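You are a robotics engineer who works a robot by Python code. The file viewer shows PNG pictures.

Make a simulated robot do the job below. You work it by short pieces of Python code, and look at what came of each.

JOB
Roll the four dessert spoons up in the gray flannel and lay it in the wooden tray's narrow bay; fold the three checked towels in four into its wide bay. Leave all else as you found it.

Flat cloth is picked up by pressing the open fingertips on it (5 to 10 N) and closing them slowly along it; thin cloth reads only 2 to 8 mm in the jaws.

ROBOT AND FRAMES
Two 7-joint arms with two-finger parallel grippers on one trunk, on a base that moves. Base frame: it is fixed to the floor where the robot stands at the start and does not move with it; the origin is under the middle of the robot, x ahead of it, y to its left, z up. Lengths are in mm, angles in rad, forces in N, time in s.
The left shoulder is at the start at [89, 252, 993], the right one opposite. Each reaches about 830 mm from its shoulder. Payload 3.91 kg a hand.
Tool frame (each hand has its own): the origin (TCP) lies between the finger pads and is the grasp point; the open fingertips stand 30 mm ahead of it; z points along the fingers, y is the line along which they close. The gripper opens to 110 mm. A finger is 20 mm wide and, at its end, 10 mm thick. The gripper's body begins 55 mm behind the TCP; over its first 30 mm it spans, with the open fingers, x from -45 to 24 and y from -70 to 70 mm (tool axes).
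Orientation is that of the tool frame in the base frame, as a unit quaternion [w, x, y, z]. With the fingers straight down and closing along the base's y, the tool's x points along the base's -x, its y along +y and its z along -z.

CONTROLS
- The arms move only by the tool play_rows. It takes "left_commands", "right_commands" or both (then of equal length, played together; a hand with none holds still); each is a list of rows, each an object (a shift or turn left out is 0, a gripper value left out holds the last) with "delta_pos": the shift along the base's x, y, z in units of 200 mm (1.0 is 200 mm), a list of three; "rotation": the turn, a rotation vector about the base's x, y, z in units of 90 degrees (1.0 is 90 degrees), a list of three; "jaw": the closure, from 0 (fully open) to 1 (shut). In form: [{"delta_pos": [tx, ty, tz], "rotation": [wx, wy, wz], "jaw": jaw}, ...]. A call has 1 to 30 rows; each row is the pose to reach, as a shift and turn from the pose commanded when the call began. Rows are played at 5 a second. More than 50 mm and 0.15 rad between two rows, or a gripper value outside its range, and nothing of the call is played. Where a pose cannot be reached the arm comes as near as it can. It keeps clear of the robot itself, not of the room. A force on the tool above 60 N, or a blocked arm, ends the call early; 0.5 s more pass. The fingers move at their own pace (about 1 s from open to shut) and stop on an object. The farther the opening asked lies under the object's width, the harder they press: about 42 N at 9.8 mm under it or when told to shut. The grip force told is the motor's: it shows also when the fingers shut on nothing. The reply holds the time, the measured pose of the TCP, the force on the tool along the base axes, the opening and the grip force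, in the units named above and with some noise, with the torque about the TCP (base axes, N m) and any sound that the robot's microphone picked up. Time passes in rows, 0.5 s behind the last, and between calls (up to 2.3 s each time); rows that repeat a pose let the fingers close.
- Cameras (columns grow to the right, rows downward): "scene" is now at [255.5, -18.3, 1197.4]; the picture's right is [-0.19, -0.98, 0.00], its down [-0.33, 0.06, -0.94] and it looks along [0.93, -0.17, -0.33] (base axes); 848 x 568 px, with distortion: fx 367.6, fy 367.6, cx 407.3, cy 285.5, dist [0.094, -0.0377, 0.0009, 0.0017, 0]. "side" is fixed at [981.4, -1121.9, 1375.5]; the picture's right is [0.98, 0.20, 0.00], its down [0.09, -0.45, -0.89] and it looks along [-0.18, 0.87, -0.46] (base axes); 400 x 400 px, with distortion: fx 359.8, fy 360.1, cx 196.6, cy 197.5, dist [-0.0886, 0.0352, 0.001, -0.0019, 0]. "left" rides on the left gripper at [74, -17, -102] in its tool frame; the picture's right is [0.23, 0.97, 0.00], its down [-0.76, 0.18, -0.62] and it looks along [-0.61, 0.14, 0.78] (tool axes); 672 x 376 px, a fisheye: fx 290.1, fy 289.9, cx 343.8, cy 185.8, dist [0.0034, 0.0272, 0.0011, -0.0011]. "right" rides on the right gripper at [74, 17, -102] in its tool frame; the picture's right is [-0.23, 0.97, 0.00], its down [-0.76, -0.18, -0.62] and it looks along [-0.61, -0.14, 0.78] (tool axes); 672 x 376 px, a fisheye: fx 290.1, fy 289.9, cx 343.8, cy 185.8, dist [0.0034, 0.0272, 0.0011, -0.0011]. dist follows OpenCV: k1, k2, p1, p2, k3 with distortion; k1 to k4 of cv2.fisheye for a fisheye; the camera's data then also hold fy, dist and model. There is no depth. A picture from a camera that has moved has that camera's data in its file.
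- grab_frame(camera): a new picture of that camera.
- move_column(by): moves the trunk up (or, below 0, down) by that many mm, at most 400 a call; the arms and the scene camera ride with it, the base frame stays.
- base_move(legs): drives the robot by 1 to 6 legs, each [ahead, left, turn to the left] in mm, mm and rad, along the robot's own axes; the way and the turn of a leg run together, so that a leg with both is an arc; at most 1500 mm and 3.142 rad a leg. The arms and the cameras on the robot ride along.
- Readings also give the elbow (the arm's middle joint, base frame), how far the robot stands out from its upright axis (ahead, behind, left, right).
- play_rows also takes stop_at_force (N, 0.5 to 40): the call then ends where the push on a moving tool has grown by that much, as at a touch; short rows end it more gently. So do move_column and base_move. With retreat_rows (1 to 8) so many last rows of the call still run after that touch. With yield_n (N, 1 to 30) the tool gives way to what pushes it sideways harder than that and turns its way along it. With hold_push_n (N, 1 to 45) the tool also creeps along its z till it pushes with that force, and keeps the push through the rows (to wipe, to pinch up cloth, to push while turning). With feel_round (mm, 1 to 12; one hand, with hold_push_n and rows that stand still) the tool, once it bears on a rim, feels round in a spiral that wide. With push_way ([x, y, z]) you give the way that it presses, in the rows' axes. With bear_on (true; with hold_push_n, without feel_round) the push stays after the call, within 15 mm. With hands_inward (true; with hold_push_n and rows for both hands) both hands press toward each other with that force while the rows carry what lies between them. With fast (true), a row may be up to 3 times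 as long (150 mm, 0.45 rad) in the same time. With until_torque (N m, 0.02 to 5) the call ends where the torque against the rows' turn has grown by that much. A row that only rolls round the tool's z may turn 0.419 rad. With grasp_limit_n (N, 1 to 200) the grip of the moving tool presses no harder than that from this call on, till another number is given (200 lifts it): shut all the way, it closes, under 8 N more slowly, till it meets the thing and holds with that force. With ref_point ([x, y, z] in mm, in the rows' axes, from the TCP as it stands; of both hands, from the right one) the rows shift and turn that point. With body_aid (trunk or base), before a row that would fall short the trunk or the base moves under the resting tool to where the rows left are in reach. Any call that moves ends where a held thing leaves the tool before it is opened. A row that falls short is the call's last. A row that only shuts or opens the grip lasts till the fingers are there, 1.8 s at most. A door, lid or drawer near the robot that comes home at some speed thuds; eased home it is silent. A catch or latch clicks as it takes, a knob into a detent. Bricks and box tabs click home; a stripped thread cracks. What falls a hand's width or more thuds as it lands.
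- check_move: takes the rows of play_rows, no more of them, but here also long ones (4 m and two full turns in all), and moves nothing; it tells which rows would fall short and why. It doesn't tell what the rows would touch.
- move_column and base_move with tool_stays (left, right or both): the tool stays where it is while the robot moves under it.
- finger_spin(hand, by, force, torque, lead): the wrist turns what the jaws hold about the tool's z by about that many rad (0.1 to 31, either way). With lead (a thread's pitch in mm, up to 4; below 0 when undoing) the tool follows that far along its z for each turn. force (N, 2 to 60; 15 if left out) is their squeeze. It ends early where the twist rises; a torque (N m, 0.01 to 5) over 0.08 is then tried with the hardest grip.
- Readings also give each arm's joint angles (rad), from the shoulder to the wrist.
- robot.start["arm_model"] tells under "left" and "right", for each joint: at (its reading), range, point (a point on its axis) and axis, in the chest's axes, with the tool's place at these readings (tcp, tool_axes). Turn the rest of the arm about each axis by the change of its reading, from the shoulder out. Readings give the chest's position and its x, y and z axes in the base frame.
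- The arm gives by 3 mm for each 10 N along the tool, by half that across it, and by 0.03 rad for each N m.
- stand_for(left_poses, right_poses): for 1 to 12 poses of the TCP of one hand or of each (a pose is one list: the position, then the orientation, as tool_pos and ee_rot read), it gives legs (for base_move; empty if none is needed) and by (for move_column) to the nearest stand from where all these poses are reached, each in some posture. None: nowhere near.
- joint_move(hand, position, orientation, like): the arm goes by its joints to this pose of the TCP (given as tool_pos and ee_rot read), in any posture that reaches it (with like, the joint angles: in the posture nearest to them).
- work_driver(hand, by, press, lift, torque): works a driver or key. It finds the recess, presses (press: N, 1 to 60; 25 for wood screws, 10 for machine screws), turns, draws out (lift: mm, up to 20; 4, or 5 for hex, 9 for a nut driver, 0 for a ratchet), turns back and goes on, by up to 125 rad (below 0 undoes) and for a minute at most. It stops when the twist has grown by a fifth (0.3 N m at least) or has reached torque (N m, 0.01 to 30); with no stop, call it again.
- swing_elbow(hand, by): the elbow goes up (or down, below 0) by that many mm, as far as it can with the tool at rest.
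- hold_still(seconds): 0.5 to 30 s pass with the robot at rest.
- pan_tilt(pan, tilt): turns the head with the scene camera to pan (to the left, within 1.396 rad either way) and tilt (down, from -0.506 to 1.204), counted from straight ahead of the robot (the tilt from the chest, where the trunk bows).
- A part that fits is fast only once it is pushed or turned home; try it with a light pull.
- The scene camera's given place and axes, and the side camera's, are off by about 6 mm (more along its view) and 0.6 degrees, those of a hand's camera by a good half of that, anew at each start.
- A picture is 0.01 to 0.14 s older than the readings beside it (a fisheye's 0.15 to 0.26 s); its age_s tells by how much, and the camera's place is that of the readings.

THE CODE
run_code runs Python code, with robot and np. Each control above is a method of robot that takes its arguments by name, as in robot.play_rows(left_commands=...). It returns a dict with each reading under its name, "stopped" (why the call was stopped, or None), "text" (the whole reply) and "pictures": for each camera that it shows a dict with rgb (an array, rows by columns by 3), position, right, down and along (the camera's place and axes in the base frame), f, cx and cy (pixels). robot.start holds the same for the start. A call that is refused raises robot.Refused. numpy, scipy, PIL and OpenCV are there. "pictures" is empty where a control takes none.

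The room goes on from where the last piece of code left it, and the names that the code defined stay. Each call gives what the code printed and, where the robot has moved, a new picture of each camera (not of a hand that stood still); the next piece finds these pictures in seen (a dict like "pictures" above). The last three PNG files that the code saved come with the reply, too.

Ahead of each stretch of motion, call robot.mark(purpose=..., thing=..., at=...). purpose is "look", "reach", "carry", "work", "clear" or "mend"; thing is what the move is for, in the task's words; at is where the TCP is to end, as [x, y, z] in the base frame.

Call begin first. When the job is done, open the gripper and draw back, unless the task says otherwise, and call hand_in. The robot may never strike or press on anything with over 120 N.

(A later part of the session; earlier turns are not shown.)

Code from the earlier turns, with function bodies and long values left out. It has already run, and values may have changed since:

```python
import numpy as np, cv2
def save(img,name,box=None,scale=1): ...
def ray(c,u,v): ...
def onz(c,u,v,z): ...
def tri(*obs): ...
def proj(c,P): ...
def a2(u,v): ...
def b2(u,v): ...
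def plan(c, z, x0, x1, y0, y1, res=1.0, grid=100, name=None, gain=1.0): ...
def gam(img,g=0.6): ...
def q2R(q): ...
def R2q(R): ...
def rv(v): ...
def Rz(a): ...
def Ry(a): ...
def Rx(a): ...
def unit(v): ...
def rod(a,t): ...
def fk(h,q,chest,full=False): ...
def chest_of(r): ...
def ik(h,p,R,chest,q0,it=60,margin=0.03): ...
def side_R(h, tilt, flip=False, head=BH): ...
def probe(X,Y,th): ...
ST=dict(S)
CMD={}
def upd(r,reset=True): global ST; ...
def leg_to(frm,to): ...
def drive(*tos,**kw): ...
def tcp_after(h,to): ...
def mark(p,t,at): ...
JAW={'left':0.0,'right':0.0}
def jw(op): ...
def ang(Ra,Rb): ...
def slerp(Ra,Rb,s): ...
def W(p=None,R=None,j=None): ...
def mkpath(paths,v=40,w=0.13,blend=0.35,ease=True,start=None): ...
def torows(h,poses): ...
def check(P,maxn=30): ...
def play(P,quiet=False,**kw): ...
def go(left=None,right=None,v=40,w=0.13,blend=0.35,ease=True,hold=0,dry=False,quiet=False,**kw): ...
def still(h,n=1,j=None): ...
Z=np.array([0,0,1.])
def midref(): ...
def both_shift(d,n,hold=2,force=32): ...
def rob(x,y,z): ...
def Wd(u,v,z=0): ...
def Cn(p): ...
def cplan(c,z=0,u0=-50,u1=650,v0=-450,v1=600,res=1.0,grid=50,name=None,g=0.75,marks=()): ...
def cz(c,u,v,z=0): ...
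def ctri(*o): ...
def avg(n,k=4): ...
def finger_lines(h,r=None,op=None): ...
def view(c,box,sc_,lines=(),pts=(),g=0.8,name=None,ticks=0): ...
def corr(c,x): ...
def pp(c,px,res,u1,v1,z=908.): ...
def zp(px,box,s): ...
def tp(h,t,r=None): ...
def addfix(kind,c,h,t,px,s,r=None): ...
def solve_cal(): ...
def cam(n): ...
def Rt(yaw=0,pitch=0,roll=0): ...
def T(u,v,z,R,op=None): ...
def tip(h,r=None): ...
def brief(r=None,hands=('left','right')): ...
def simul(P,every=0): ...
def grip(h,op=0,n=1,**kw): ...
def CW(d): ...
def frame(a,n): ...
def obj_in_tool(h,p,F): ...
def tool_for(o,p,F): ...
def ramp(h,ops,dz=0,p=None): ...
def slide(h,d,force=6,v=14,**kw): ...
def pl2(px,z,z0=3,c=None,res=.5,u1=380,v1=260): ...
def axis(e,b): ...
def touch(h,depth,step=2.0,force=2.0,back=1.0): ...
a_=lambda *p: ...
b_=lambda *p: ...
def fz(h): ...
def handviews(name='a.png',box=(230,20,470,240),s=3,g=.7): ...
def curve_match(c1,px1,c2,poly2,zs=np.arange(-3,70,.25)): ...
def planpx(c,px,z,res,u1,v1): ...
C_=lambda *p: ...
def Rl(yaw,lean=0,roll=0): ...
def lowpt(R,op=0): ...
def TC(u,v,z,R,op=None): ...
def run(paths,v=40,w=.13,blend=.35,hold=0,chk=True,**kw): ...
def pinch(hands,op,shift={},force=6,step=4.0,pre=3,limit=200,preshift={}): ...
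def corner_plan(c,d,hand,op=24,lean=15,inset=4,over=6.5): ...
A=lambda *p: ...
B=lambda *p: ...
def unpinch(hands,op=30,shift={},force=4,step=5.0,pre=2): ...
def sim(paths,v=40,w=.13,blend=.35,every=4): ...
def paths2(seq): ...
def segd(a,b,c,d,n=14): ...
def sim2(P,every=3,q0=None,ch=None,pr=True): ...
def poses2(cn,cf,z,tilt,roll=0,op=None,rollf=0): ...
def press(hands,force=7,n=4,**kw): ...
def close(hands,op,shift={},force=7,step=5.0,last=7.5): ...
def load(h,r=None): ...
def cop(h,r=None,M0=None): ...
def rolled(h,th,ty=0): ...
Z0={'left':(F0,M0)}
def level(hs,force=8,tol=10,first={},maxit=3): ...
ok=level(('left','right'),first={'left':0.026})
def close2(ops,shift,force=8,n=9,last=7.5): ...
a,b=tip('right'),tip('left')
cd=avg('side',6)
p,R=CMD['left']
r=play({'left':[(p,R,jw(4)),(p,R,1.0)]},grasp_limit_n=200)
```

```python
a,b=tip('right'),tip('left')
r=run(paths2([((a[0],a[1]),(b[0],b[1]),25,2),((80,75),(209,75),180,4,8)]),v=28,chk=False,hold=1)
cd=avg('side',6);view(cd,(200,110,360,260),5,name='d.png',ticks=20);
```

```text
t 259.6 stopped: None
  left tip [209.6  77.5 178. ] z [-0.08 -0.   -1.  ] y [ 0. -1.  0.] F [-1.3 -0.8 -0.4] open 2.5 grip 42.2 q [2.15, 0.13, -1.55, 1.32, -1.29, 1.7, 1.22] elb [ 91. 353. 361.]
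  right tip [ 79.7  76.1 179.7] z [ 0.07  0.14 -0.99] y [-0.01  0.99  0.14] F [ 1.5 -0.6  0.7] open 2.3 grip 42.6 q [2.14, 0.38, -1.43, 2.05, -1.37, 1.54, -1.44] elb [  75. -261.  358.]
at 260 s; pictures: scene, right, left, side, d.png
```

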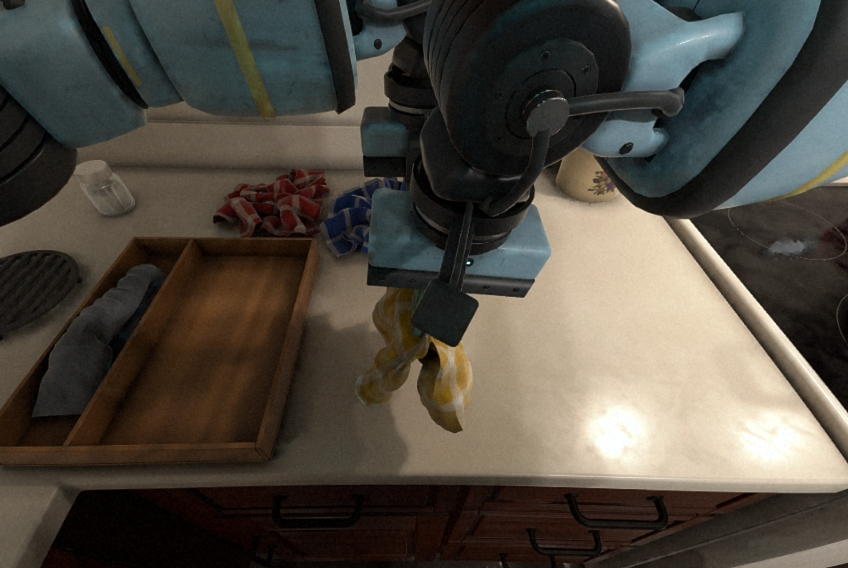

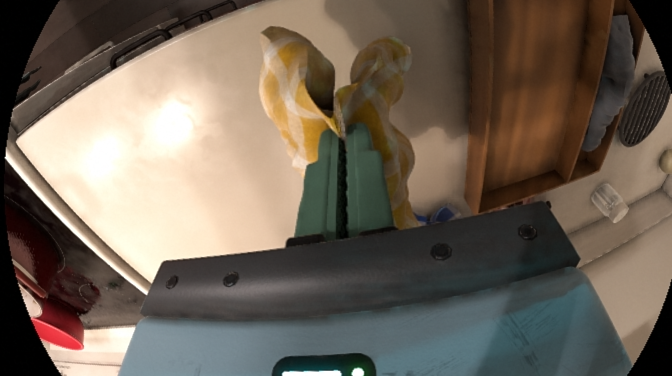

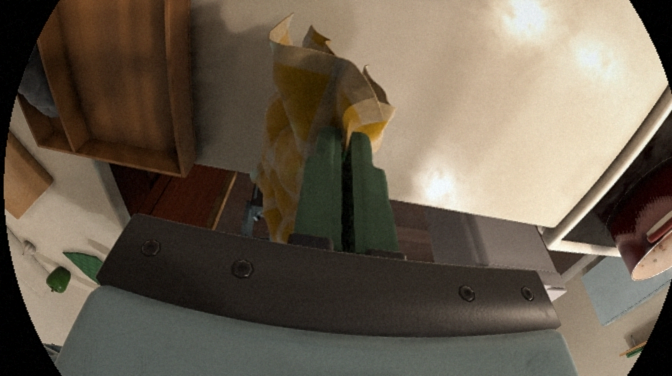

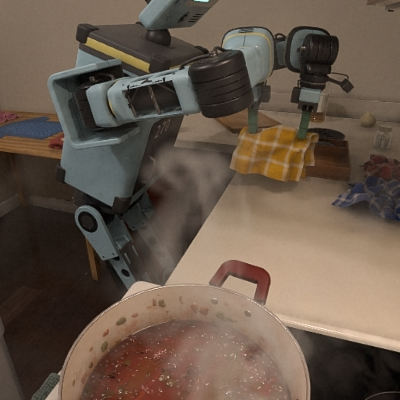

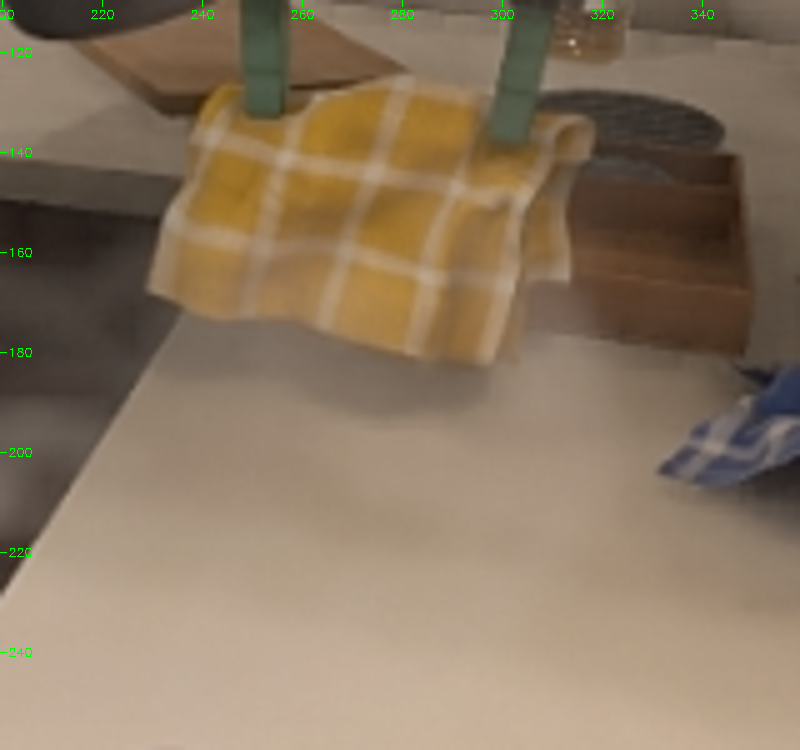

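```python
cs=avg('scene',4);cr=avg('right',4);cl=avg('left',4)
view(cs,(335,275,495,445),5,name='s.png',ticks=20,g=.6);view(cr,(240,10,440,240),4,name='r.png',ticks=20);view(cl,(240,0,420,250),4,name='l.png',ticks=20,g=.55);
print(ctri((cs,460,432),(cr,268,27)),ctri((cs,460,432),(cd,229,168)))
print(ctri((cs,358,392),(cr,408,45)))
print(ctri((cl,293,14),(cd,313.5,165.5)),ctri((cl,366,66),(cd,298,182)))
```

```text
(array([25.1, 41. , 76.9]), [2.7, 2.7]) (array([25.6, 38. , 75.4]), [0.1, 0.1])
(array([ 64.4, 144.4,  85.8]), [1.1, 1.1])
(array([251. , 123.6,  80.5]), [0.1, 0.1]) (array([214.8,  57.2,  53.2]), [1.6, 1.6])
at 263 s; pictures: s.png, r.png, l.png
```

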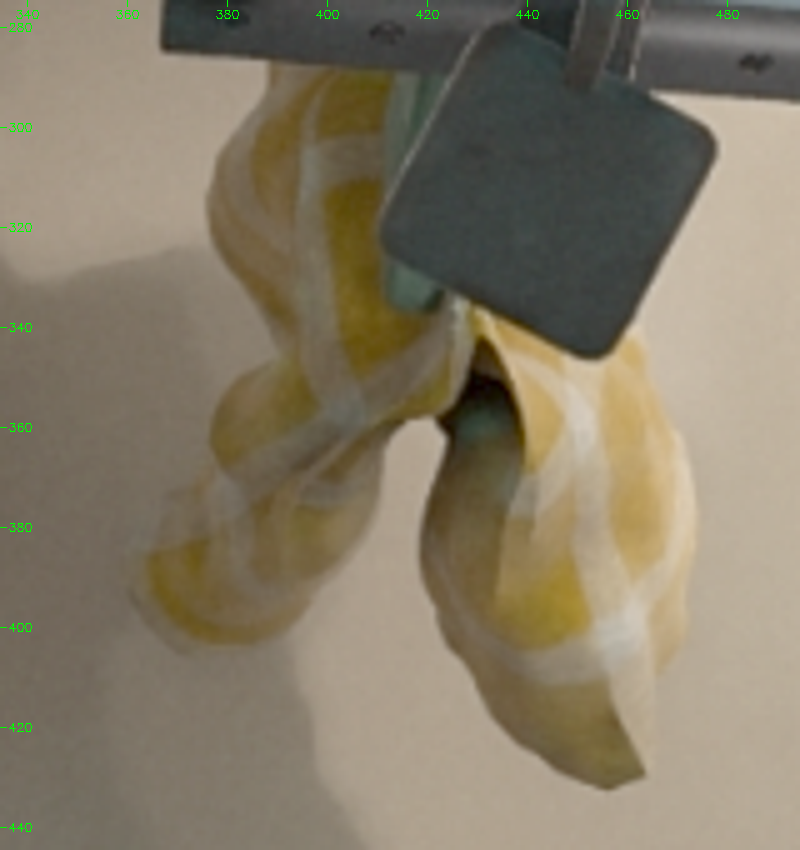

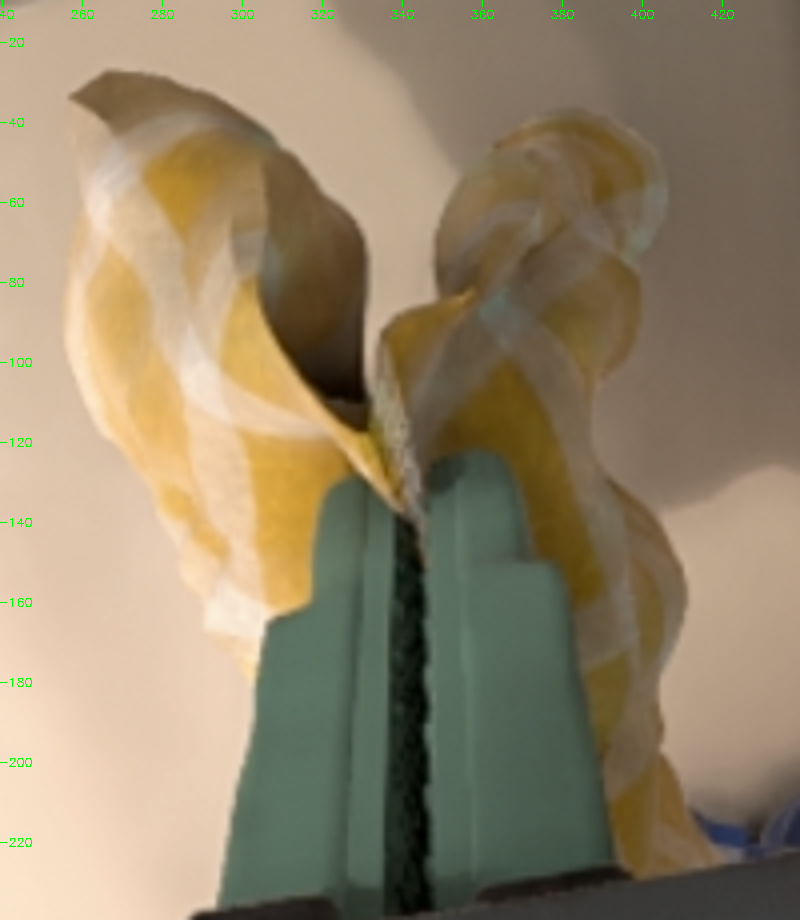

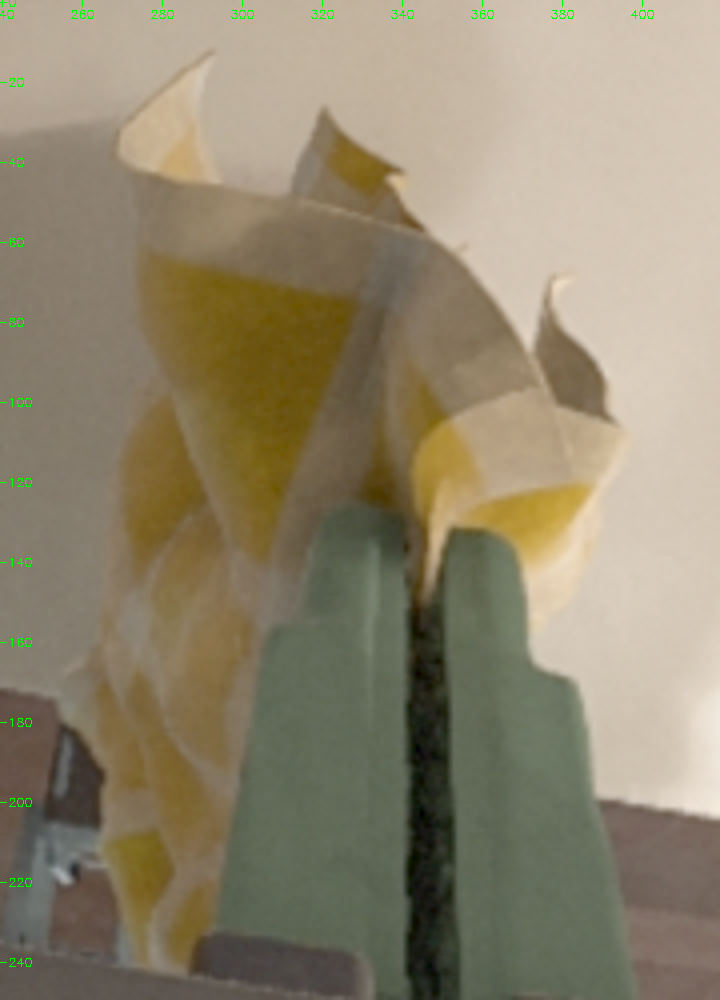

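```python
mark('carry','yellow checked towel',Wd(234,298,44))
un,uf=105,234
seq=[((88,190),(217,190),192,4,22,None,4),((un,412),(uf,412),185,4,42,None,10),((un,412),(uf,412),132,4,42,None,10),((un,384),(uf,384),110,4,38,None,12),((un,299),(uf,299),15,4,20,None,12)]
P=mkpath(paths2(seq),30,.12);print(sim2(P,4))
r=run(paths2(seq),v=30,w=.12,chk=True)
cs=avg('scene',3);cplan(cs,8,0,400,180,580,0.5,name='p.png');
```

```text
0 [ 79.  85. 211.] gap 39 err 0 0 L [ 2.2  0.2 -1.6  1.4 -1.3  1.7  1.2] R [ 2.1  0.4 -1.4  2.  -1.4  1.5 -1.4] elbL [ 90. 362. 363.] elbR [  78. -253.  358.]
4 [ 87. 195. 218.] gap 47 err 0 0 L [ 2.2  0.4 -1.6  1.5 -1.3  1.8  1.1] R [ 2.1  0.1 -1.4  1.8 -1.5  1.3 -1.4] elbL [ 71. 448. 367.] elbR [  93. -184.  342.]
8 [ 96. 307. 212.] gap 50 err 0 0 L [ 2.2  0.7 -1.6  1.6 -1.4  1.8  0.9] R [ 2.  -0.1 -1.4  1.6 -1.6  1.1 -1.4] elbL [ 36. 520. 361.] elbR [  91. -104.  321.]
12 [103. 392. 179.] gap 53 err 0 0 L [ 2.2  0.8 -1.7  1.6 -1.5  1.8  0.8] R [ 1.9 -0.3 -1.5  1.3 -1.7  1.  -1.5] elbL [  7. 563. 342.] elbR [ 75. -41. 286.]
16 [103. 332.  95.] gap 44 err 0 0 L [ 2.   0.7 -1.7  1.6 -1.6  1.7  0.9] R [ 1.9 -0.2 -1.6  1.5 -1.7  1.  -1.4] elbL [ 41. 528. 309.] elbR [ 85. -72. 267.]
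19 [103. 289.  43.] gap 26 err 0 0 L [ 1.9  0.6 -1.8  1.6 -1.6  1.6  1. ] R [ 1.9 -0.2 -1.7  1.5 -1.7  1.1 -1.4] elbL [ 63. 493. 284.] elbR [ 87. -83. 259.]
(np.float64(25.61375157396796), np.float64(0.2933939828523825))
check 20 rows: every row is in reach
t 266.9 stopped: None
  left tip [234.7 301.5  13.7] z [-0.07  0.21 -0.97] y [ 0.   -0.98 -0.21] F [-0.9  0.8  3.7] open 2.5 grip 42.1 q [1.97, 0.56, -1.82, 1.57, -1.58, 1.57, 1.02] elb [ 63. 491. 294.]
  right tip [104.7 300.3  15.5] z [ 0.07  0.34 -0.94] y [0.   0.94 0.35] F [ 1.2 -0.5  2.5] open 2.3 grip 42.4 q [1.84, -0.16, -1.69, 1.49, -1.75, 1.12, -1.44] elb [ 87. -82. 256.]
at 267 s; pictures: scene, right, left, side, p.png
```

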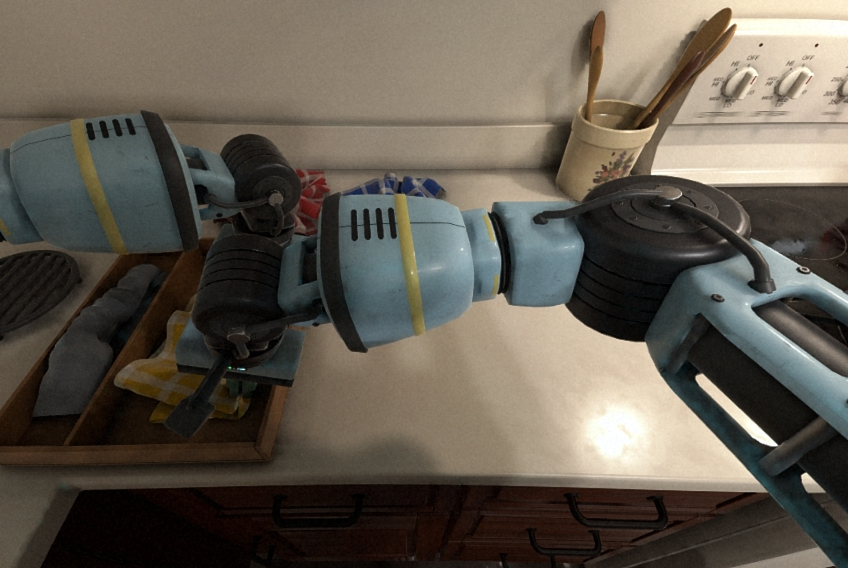

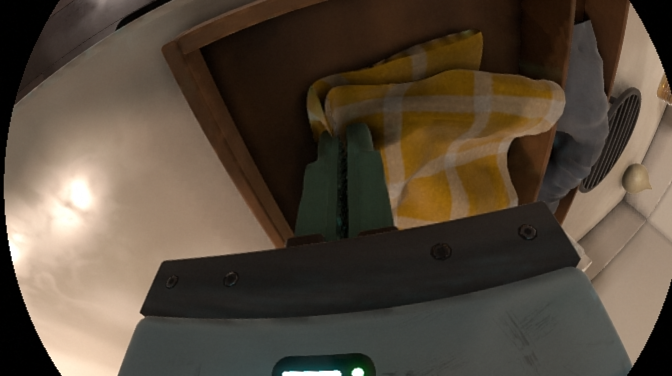

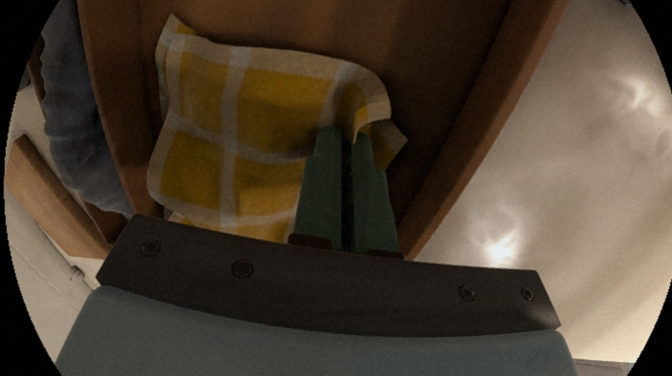

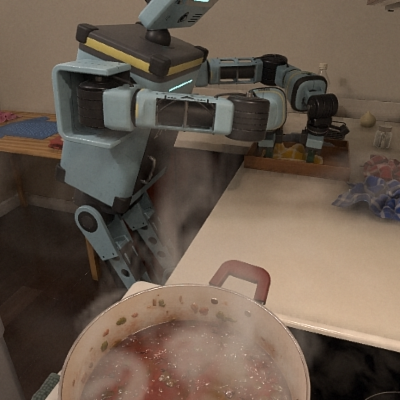

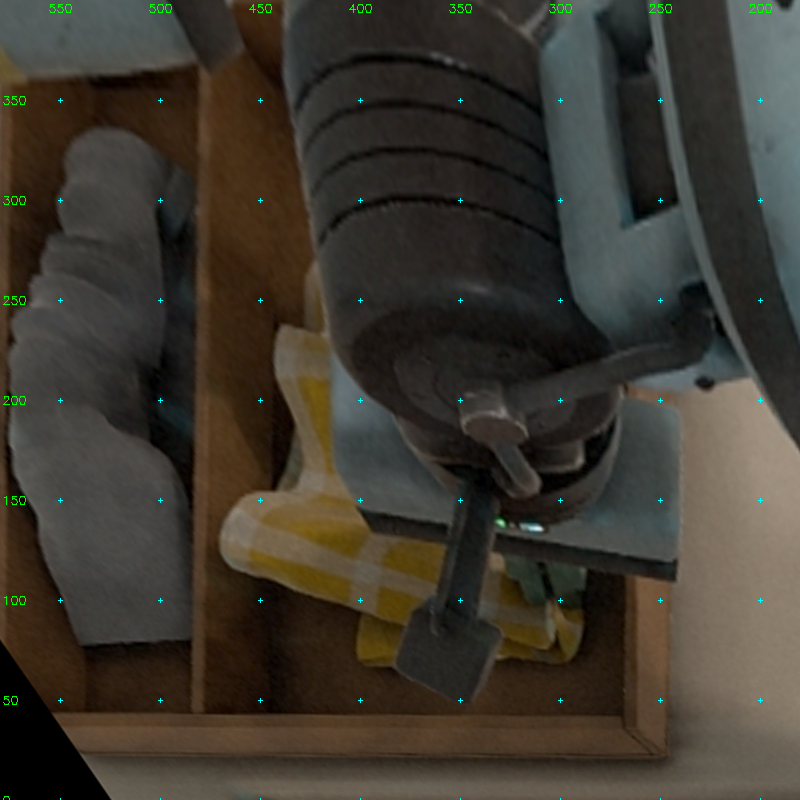

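```python
mark('clear','yellow checked towel',Wd(234,296,90))
seq=[((un,297),(uf,297),15,4,20,9,12),((un,295),(uf,295),17,4,20,16,12),((un,291),(uf,291),28,4,20,18,12),((un,283),(uf,285),58,4,20,18,12)]
play(paths2(seq),quiet=True)
mark('reach','blue checked towel',Wd(330,200,150))
r=run({'left':[T(250,280,110,Rl(165),24),T(325,205,125,Rt(100,12),30)],'right':[T(110,230,110,Rt(0,0,12),24),T(230,20,120,Rl(0,10),30)]},chk=False,w=.145)
cs=avg('scene',4);cplan(cs,15,0,400,180,580,0.5,name='p.png');cd=avg('side',6);view(cd,(235,110,365,200),7,name='d.png',ticks=20);
```

```text
t 272.1 stopped: None
  left tip [325.8 206.2 122.8] z [ 0.21  0.   -0.98] y [-0.96 -0.17 -0.21] F [ 0.7 -0.9 -1. ] open 30.6 grip 0.0 q [2.06, 0.4, -1.65, 1.37, -1.61, 1.46, -0.42] elb [ 80. 442. 330.]
  right tip [229.5  21.1 119.3] z [ 0.17 -0.   -0.99] y [0. 1. 0.] F [-0.1 -0.3  0.8] open 28.1 grip 0.1 q [2.08, 0.4, -1.64, 1.69, -1.58, 1.5, -1.84] elb [  78. -266.  338.]
at 272 s; pictures: scene, right, left, side, p.png, d.png
```

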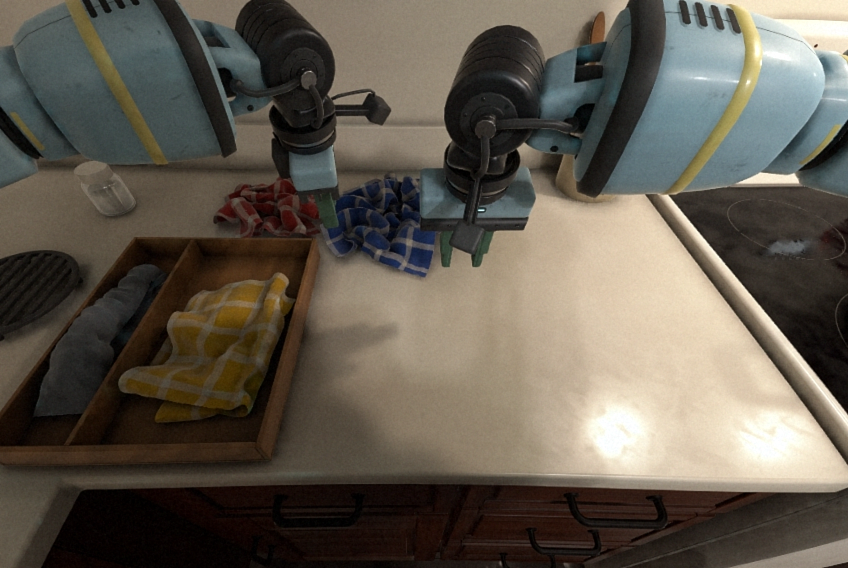

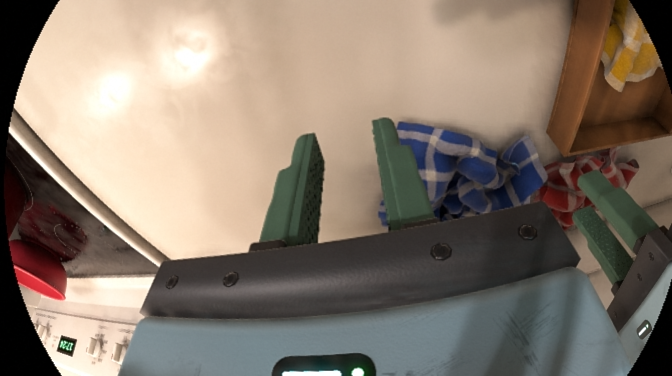

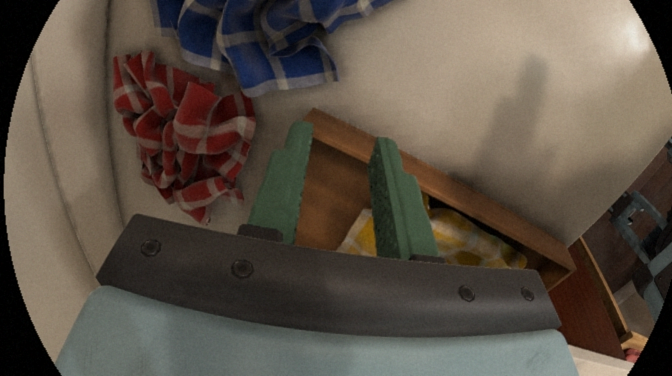

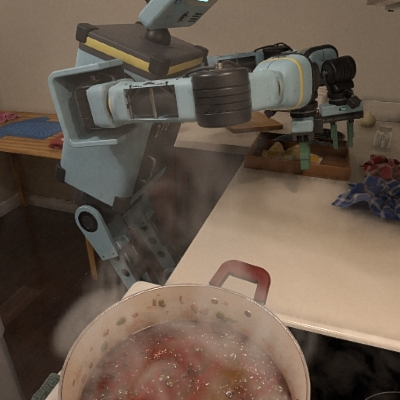

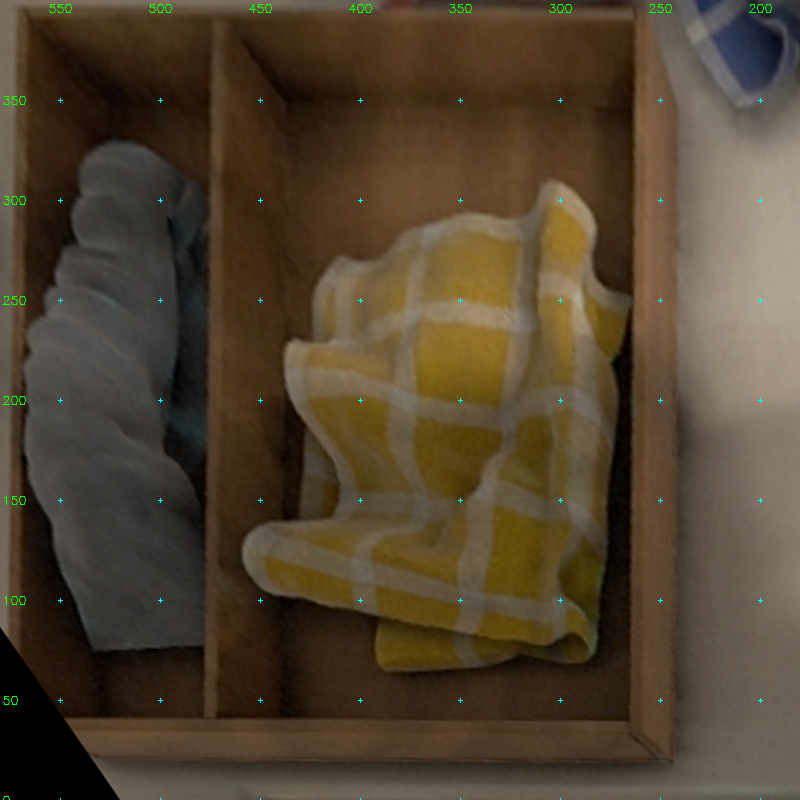

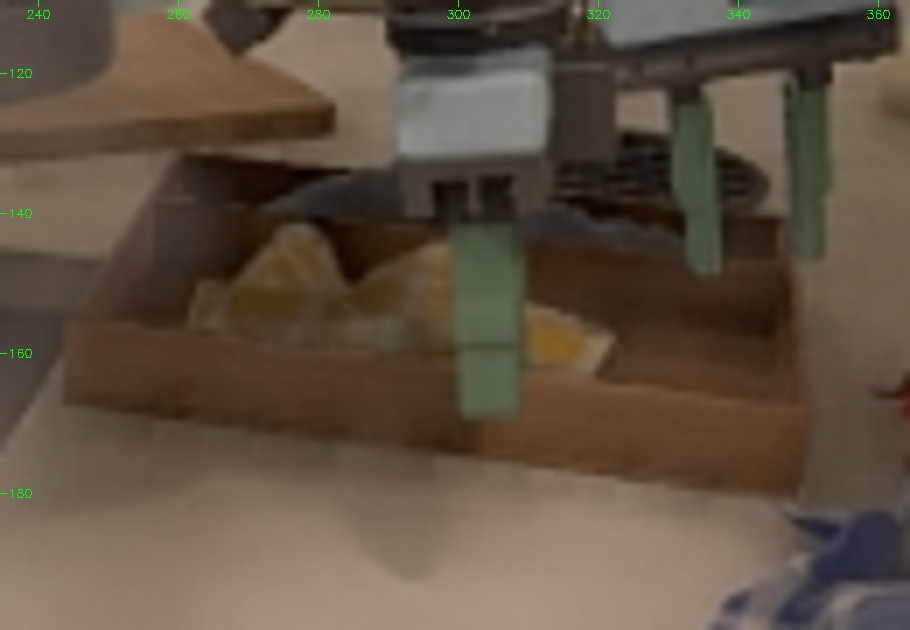

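```python
view(cs,(105,260,315,435),5,name='s.png',ticks=20,g=.6)
print('near crest',ctri((cs,121,381),(cd,277,142)))
print('far crest',ctri((cs,170,314),(cd,298,144.5)))
print('ridge end',ctri((cs,283,274),(cd,322,158)))
cr=avg('right',4);view(cr,(540,0,672,170),5,name='r.png',ticks=20,g=.7);
cl=avg('left',4);view(cl,(100,0,560,280),2.4,name='l.png',ticks=20,g=.55);
```

```text
near crest (array([110.2, 440.9,  32.8]), [1.2, 1.2])
far crest (array([193.3, 410.3,  47.2]), [5.2, 5.2])
ridge end (array([275. , 280.4,  48.4]), [1.3, 1.3])
at 272 s; pictures: s.png, r.png, l.png
```

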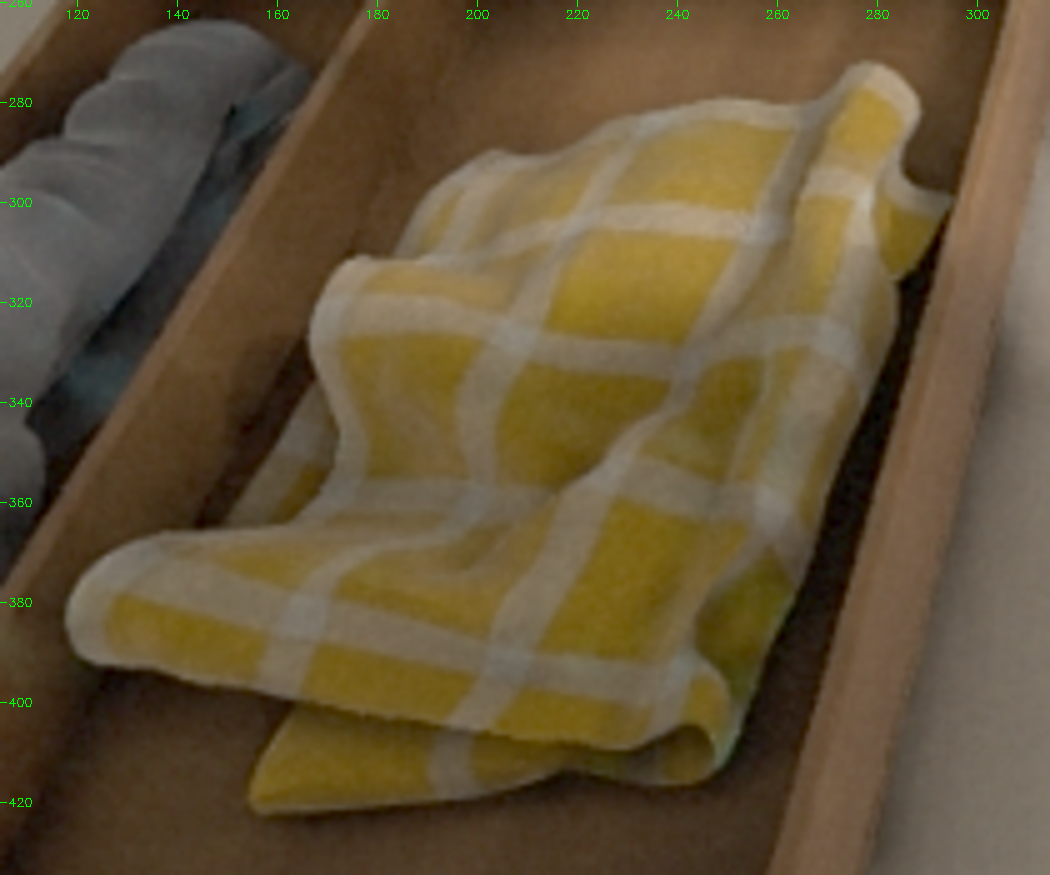

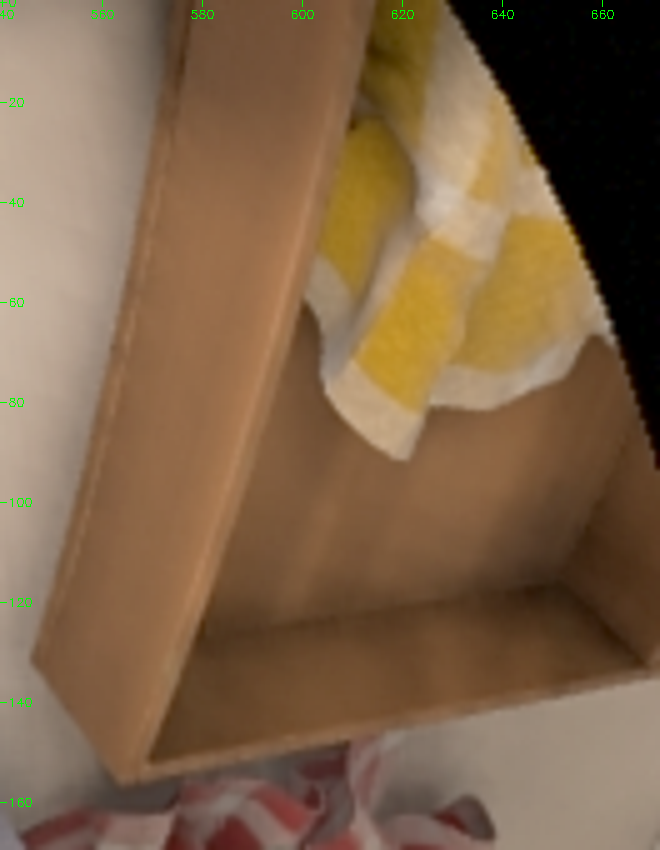

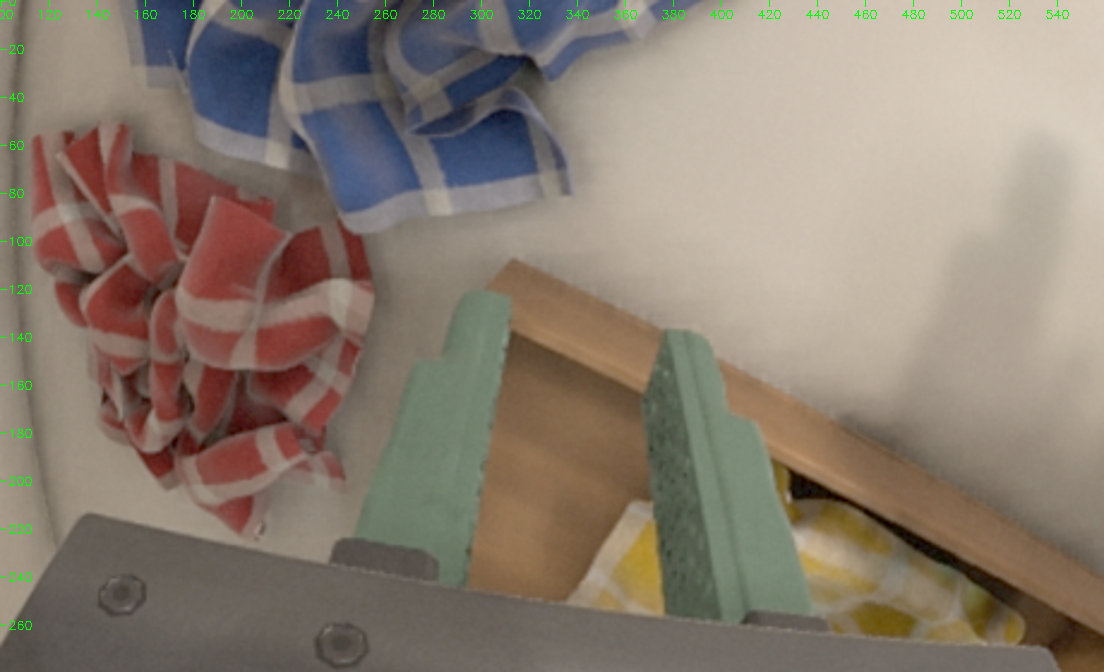

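```python
mark('reach','yellow checked towel, smooth it',Wd(205,335,110))
r=run({'left':[T(205,335,80,Rl(170,10),80)]},chk=False,w=.145)
cl=avg('left',6);view(cl,(150,0,560,260),2.8,name='l.png',ticks=20,g=.55);
```

```text
t 274.8 stopped: None
  left tip [205.9 336.8  78.3] z [-0.17  0.03 -0.98] y [-0.17 -0.99 -0.  ] F [ 0.8 -0.5 -0.2] open 80.6 grip 0.0 q [2.06, 0.76, -1.73, 1.65, -1.36, 1.63, 0.71] elb [ 26. 547. 314.]
at 275 s; pictures: scene, left, side, l.png
```

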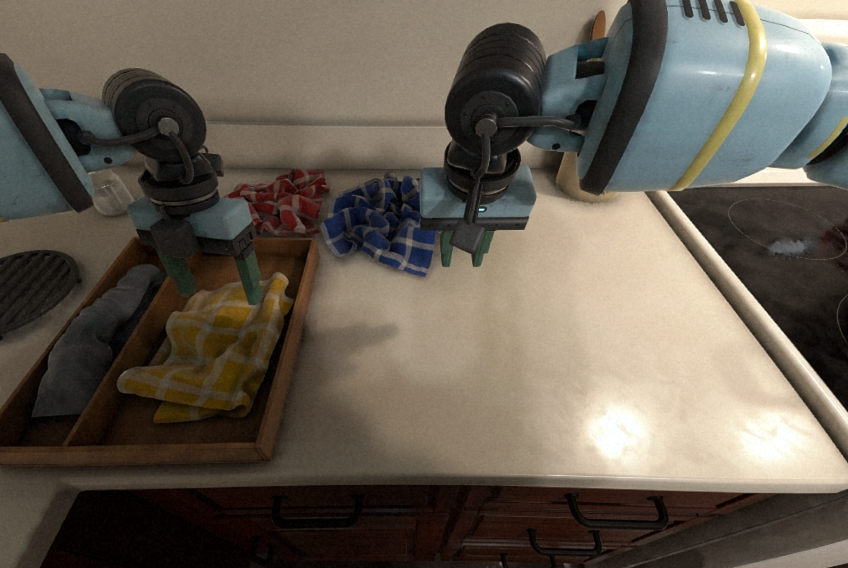

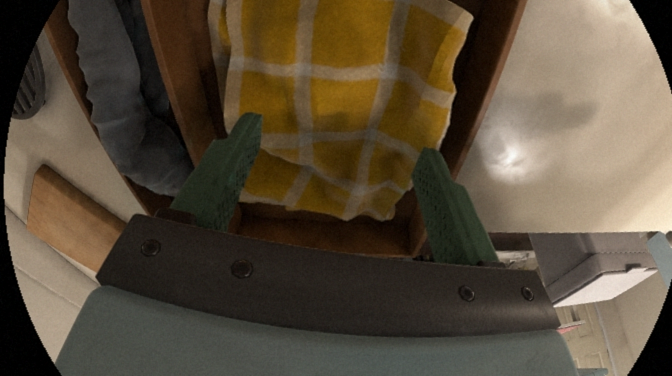

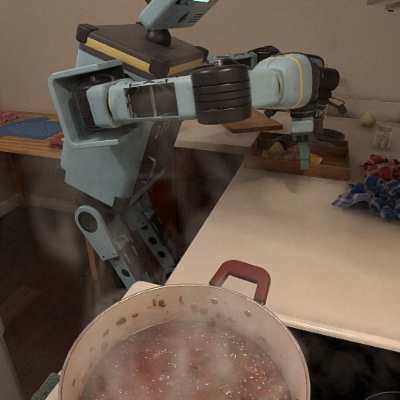

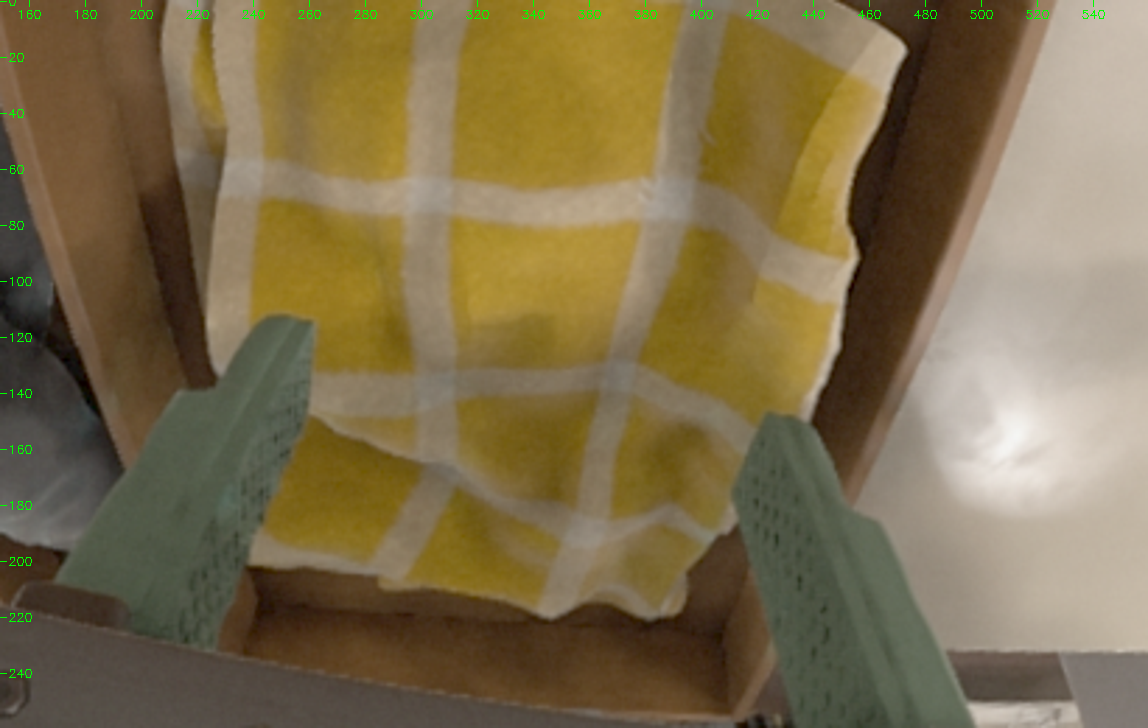

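```python
mark('look','yellow checked towel',Wd(315,310,100))
r=run({'left':[T(318,305,70,Rl(170,5),80)]},chk=False,w=.145)
cl=avg('left',8);view(cl,(190,20,490,230),3.8,name='l.png',ticks=20,g=.5);
```

```text
t 276.0 stopped: None
  left tip [317.9 306.7  68.4] z [-0.09  0.02 -1.  ] y [-0.18 -0.98 -0.  ] F [ 0.6 -0.4 -0.1] open 80.6 grip 0.0 q [2.0, 0.47, -1.7, 1.13, -1.43, 1.59, 0.47] elb [ 75. 463. 304.]
at 276 s; pictures: scene, left, side, l.png
```

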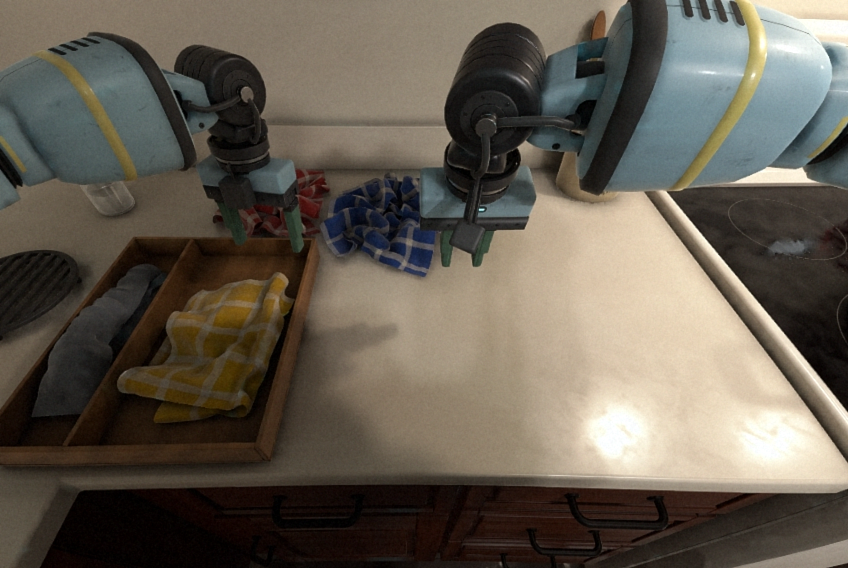

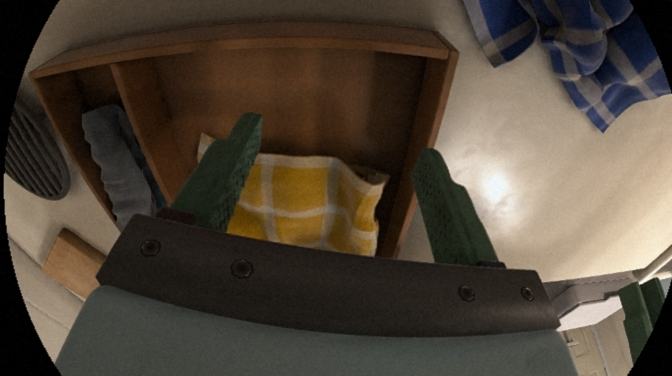

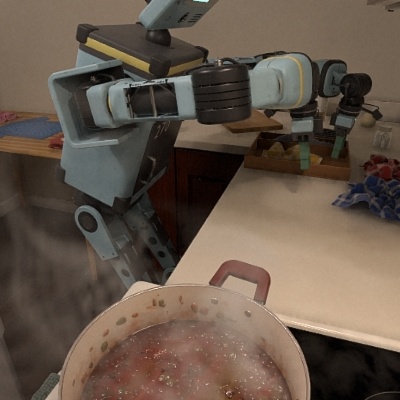

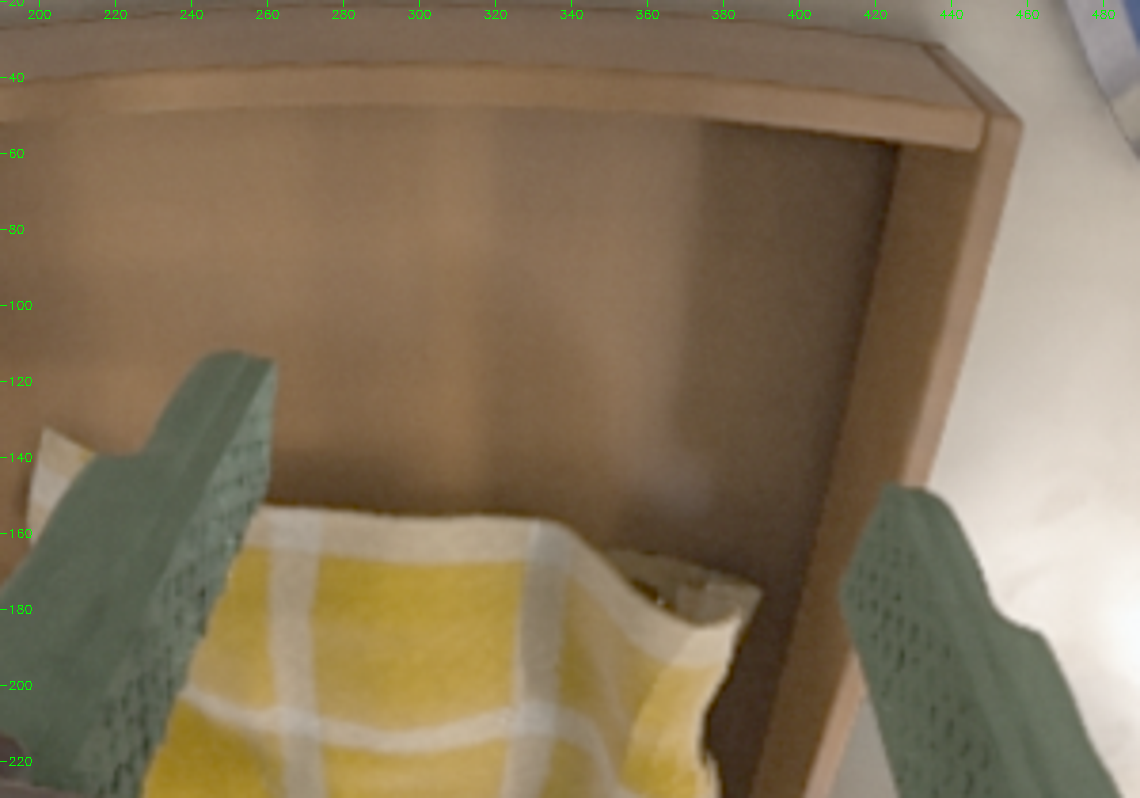

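```python
mark('work','yellow checked towel, pat it flat',Wd(152,402,43))
r=run({'left':[T(152,402,72,Rl(90),84),T(152,402,13,Rl(90),84)]},chk=False,w=.145,v=30,quiet=True)
p,R=CMD['left']
rows=[(p,R,jw(84))]*2+[(p+CW([-2.5*i,0,0]),R,jw(84+6*i)) for i in range(1,4)]
r=play({'left':rows},hold_push_n=7,push_way=[0,0,-1])
mark('work','yellow checked towel, pat it flat',Wd(205,288,43))
r=run({'left':[T(145,402,62,Rl(90),100),T(205,290,70,Rl(90),84)]},chk=False,v=35)
cs=avg('scene',4);view(cs,(105,260,315,435),5,name='s.png',ticks=20,g=.6);cd=avg('side',6);view(cd,(235,110,365,200),7,name='d.png',ticks=20);
```

```text
t 280.4 stopped: None
  left tip [146.5 402.7   9.5] z [ 0.01 -0.01 -1.  ] y [-1.   -0.   -0.01] F [ 2.8 -0.7  5.7] open 101.9 grip 0.0 q [1.92, 1.12, -1.75, 2.03, -1.65, 1.4, -0.65] elb [-63. 627. 280.]
t 282.2 stopped: None
  left tip [203.4 290.5  66.7] z [-0.01  0.01 -1.  ] y [-1.   -0.    0.01] F [ 0.3 -0.3 -0.4] open 85.7 grip 0.0 q [1.99, 0.74, -1.66, 1.81, -1.53, 1.52, -0.5] elb [ 30. 543. 302.]
at 282 s; pictures: scene, left, side, s.png, d.png
```

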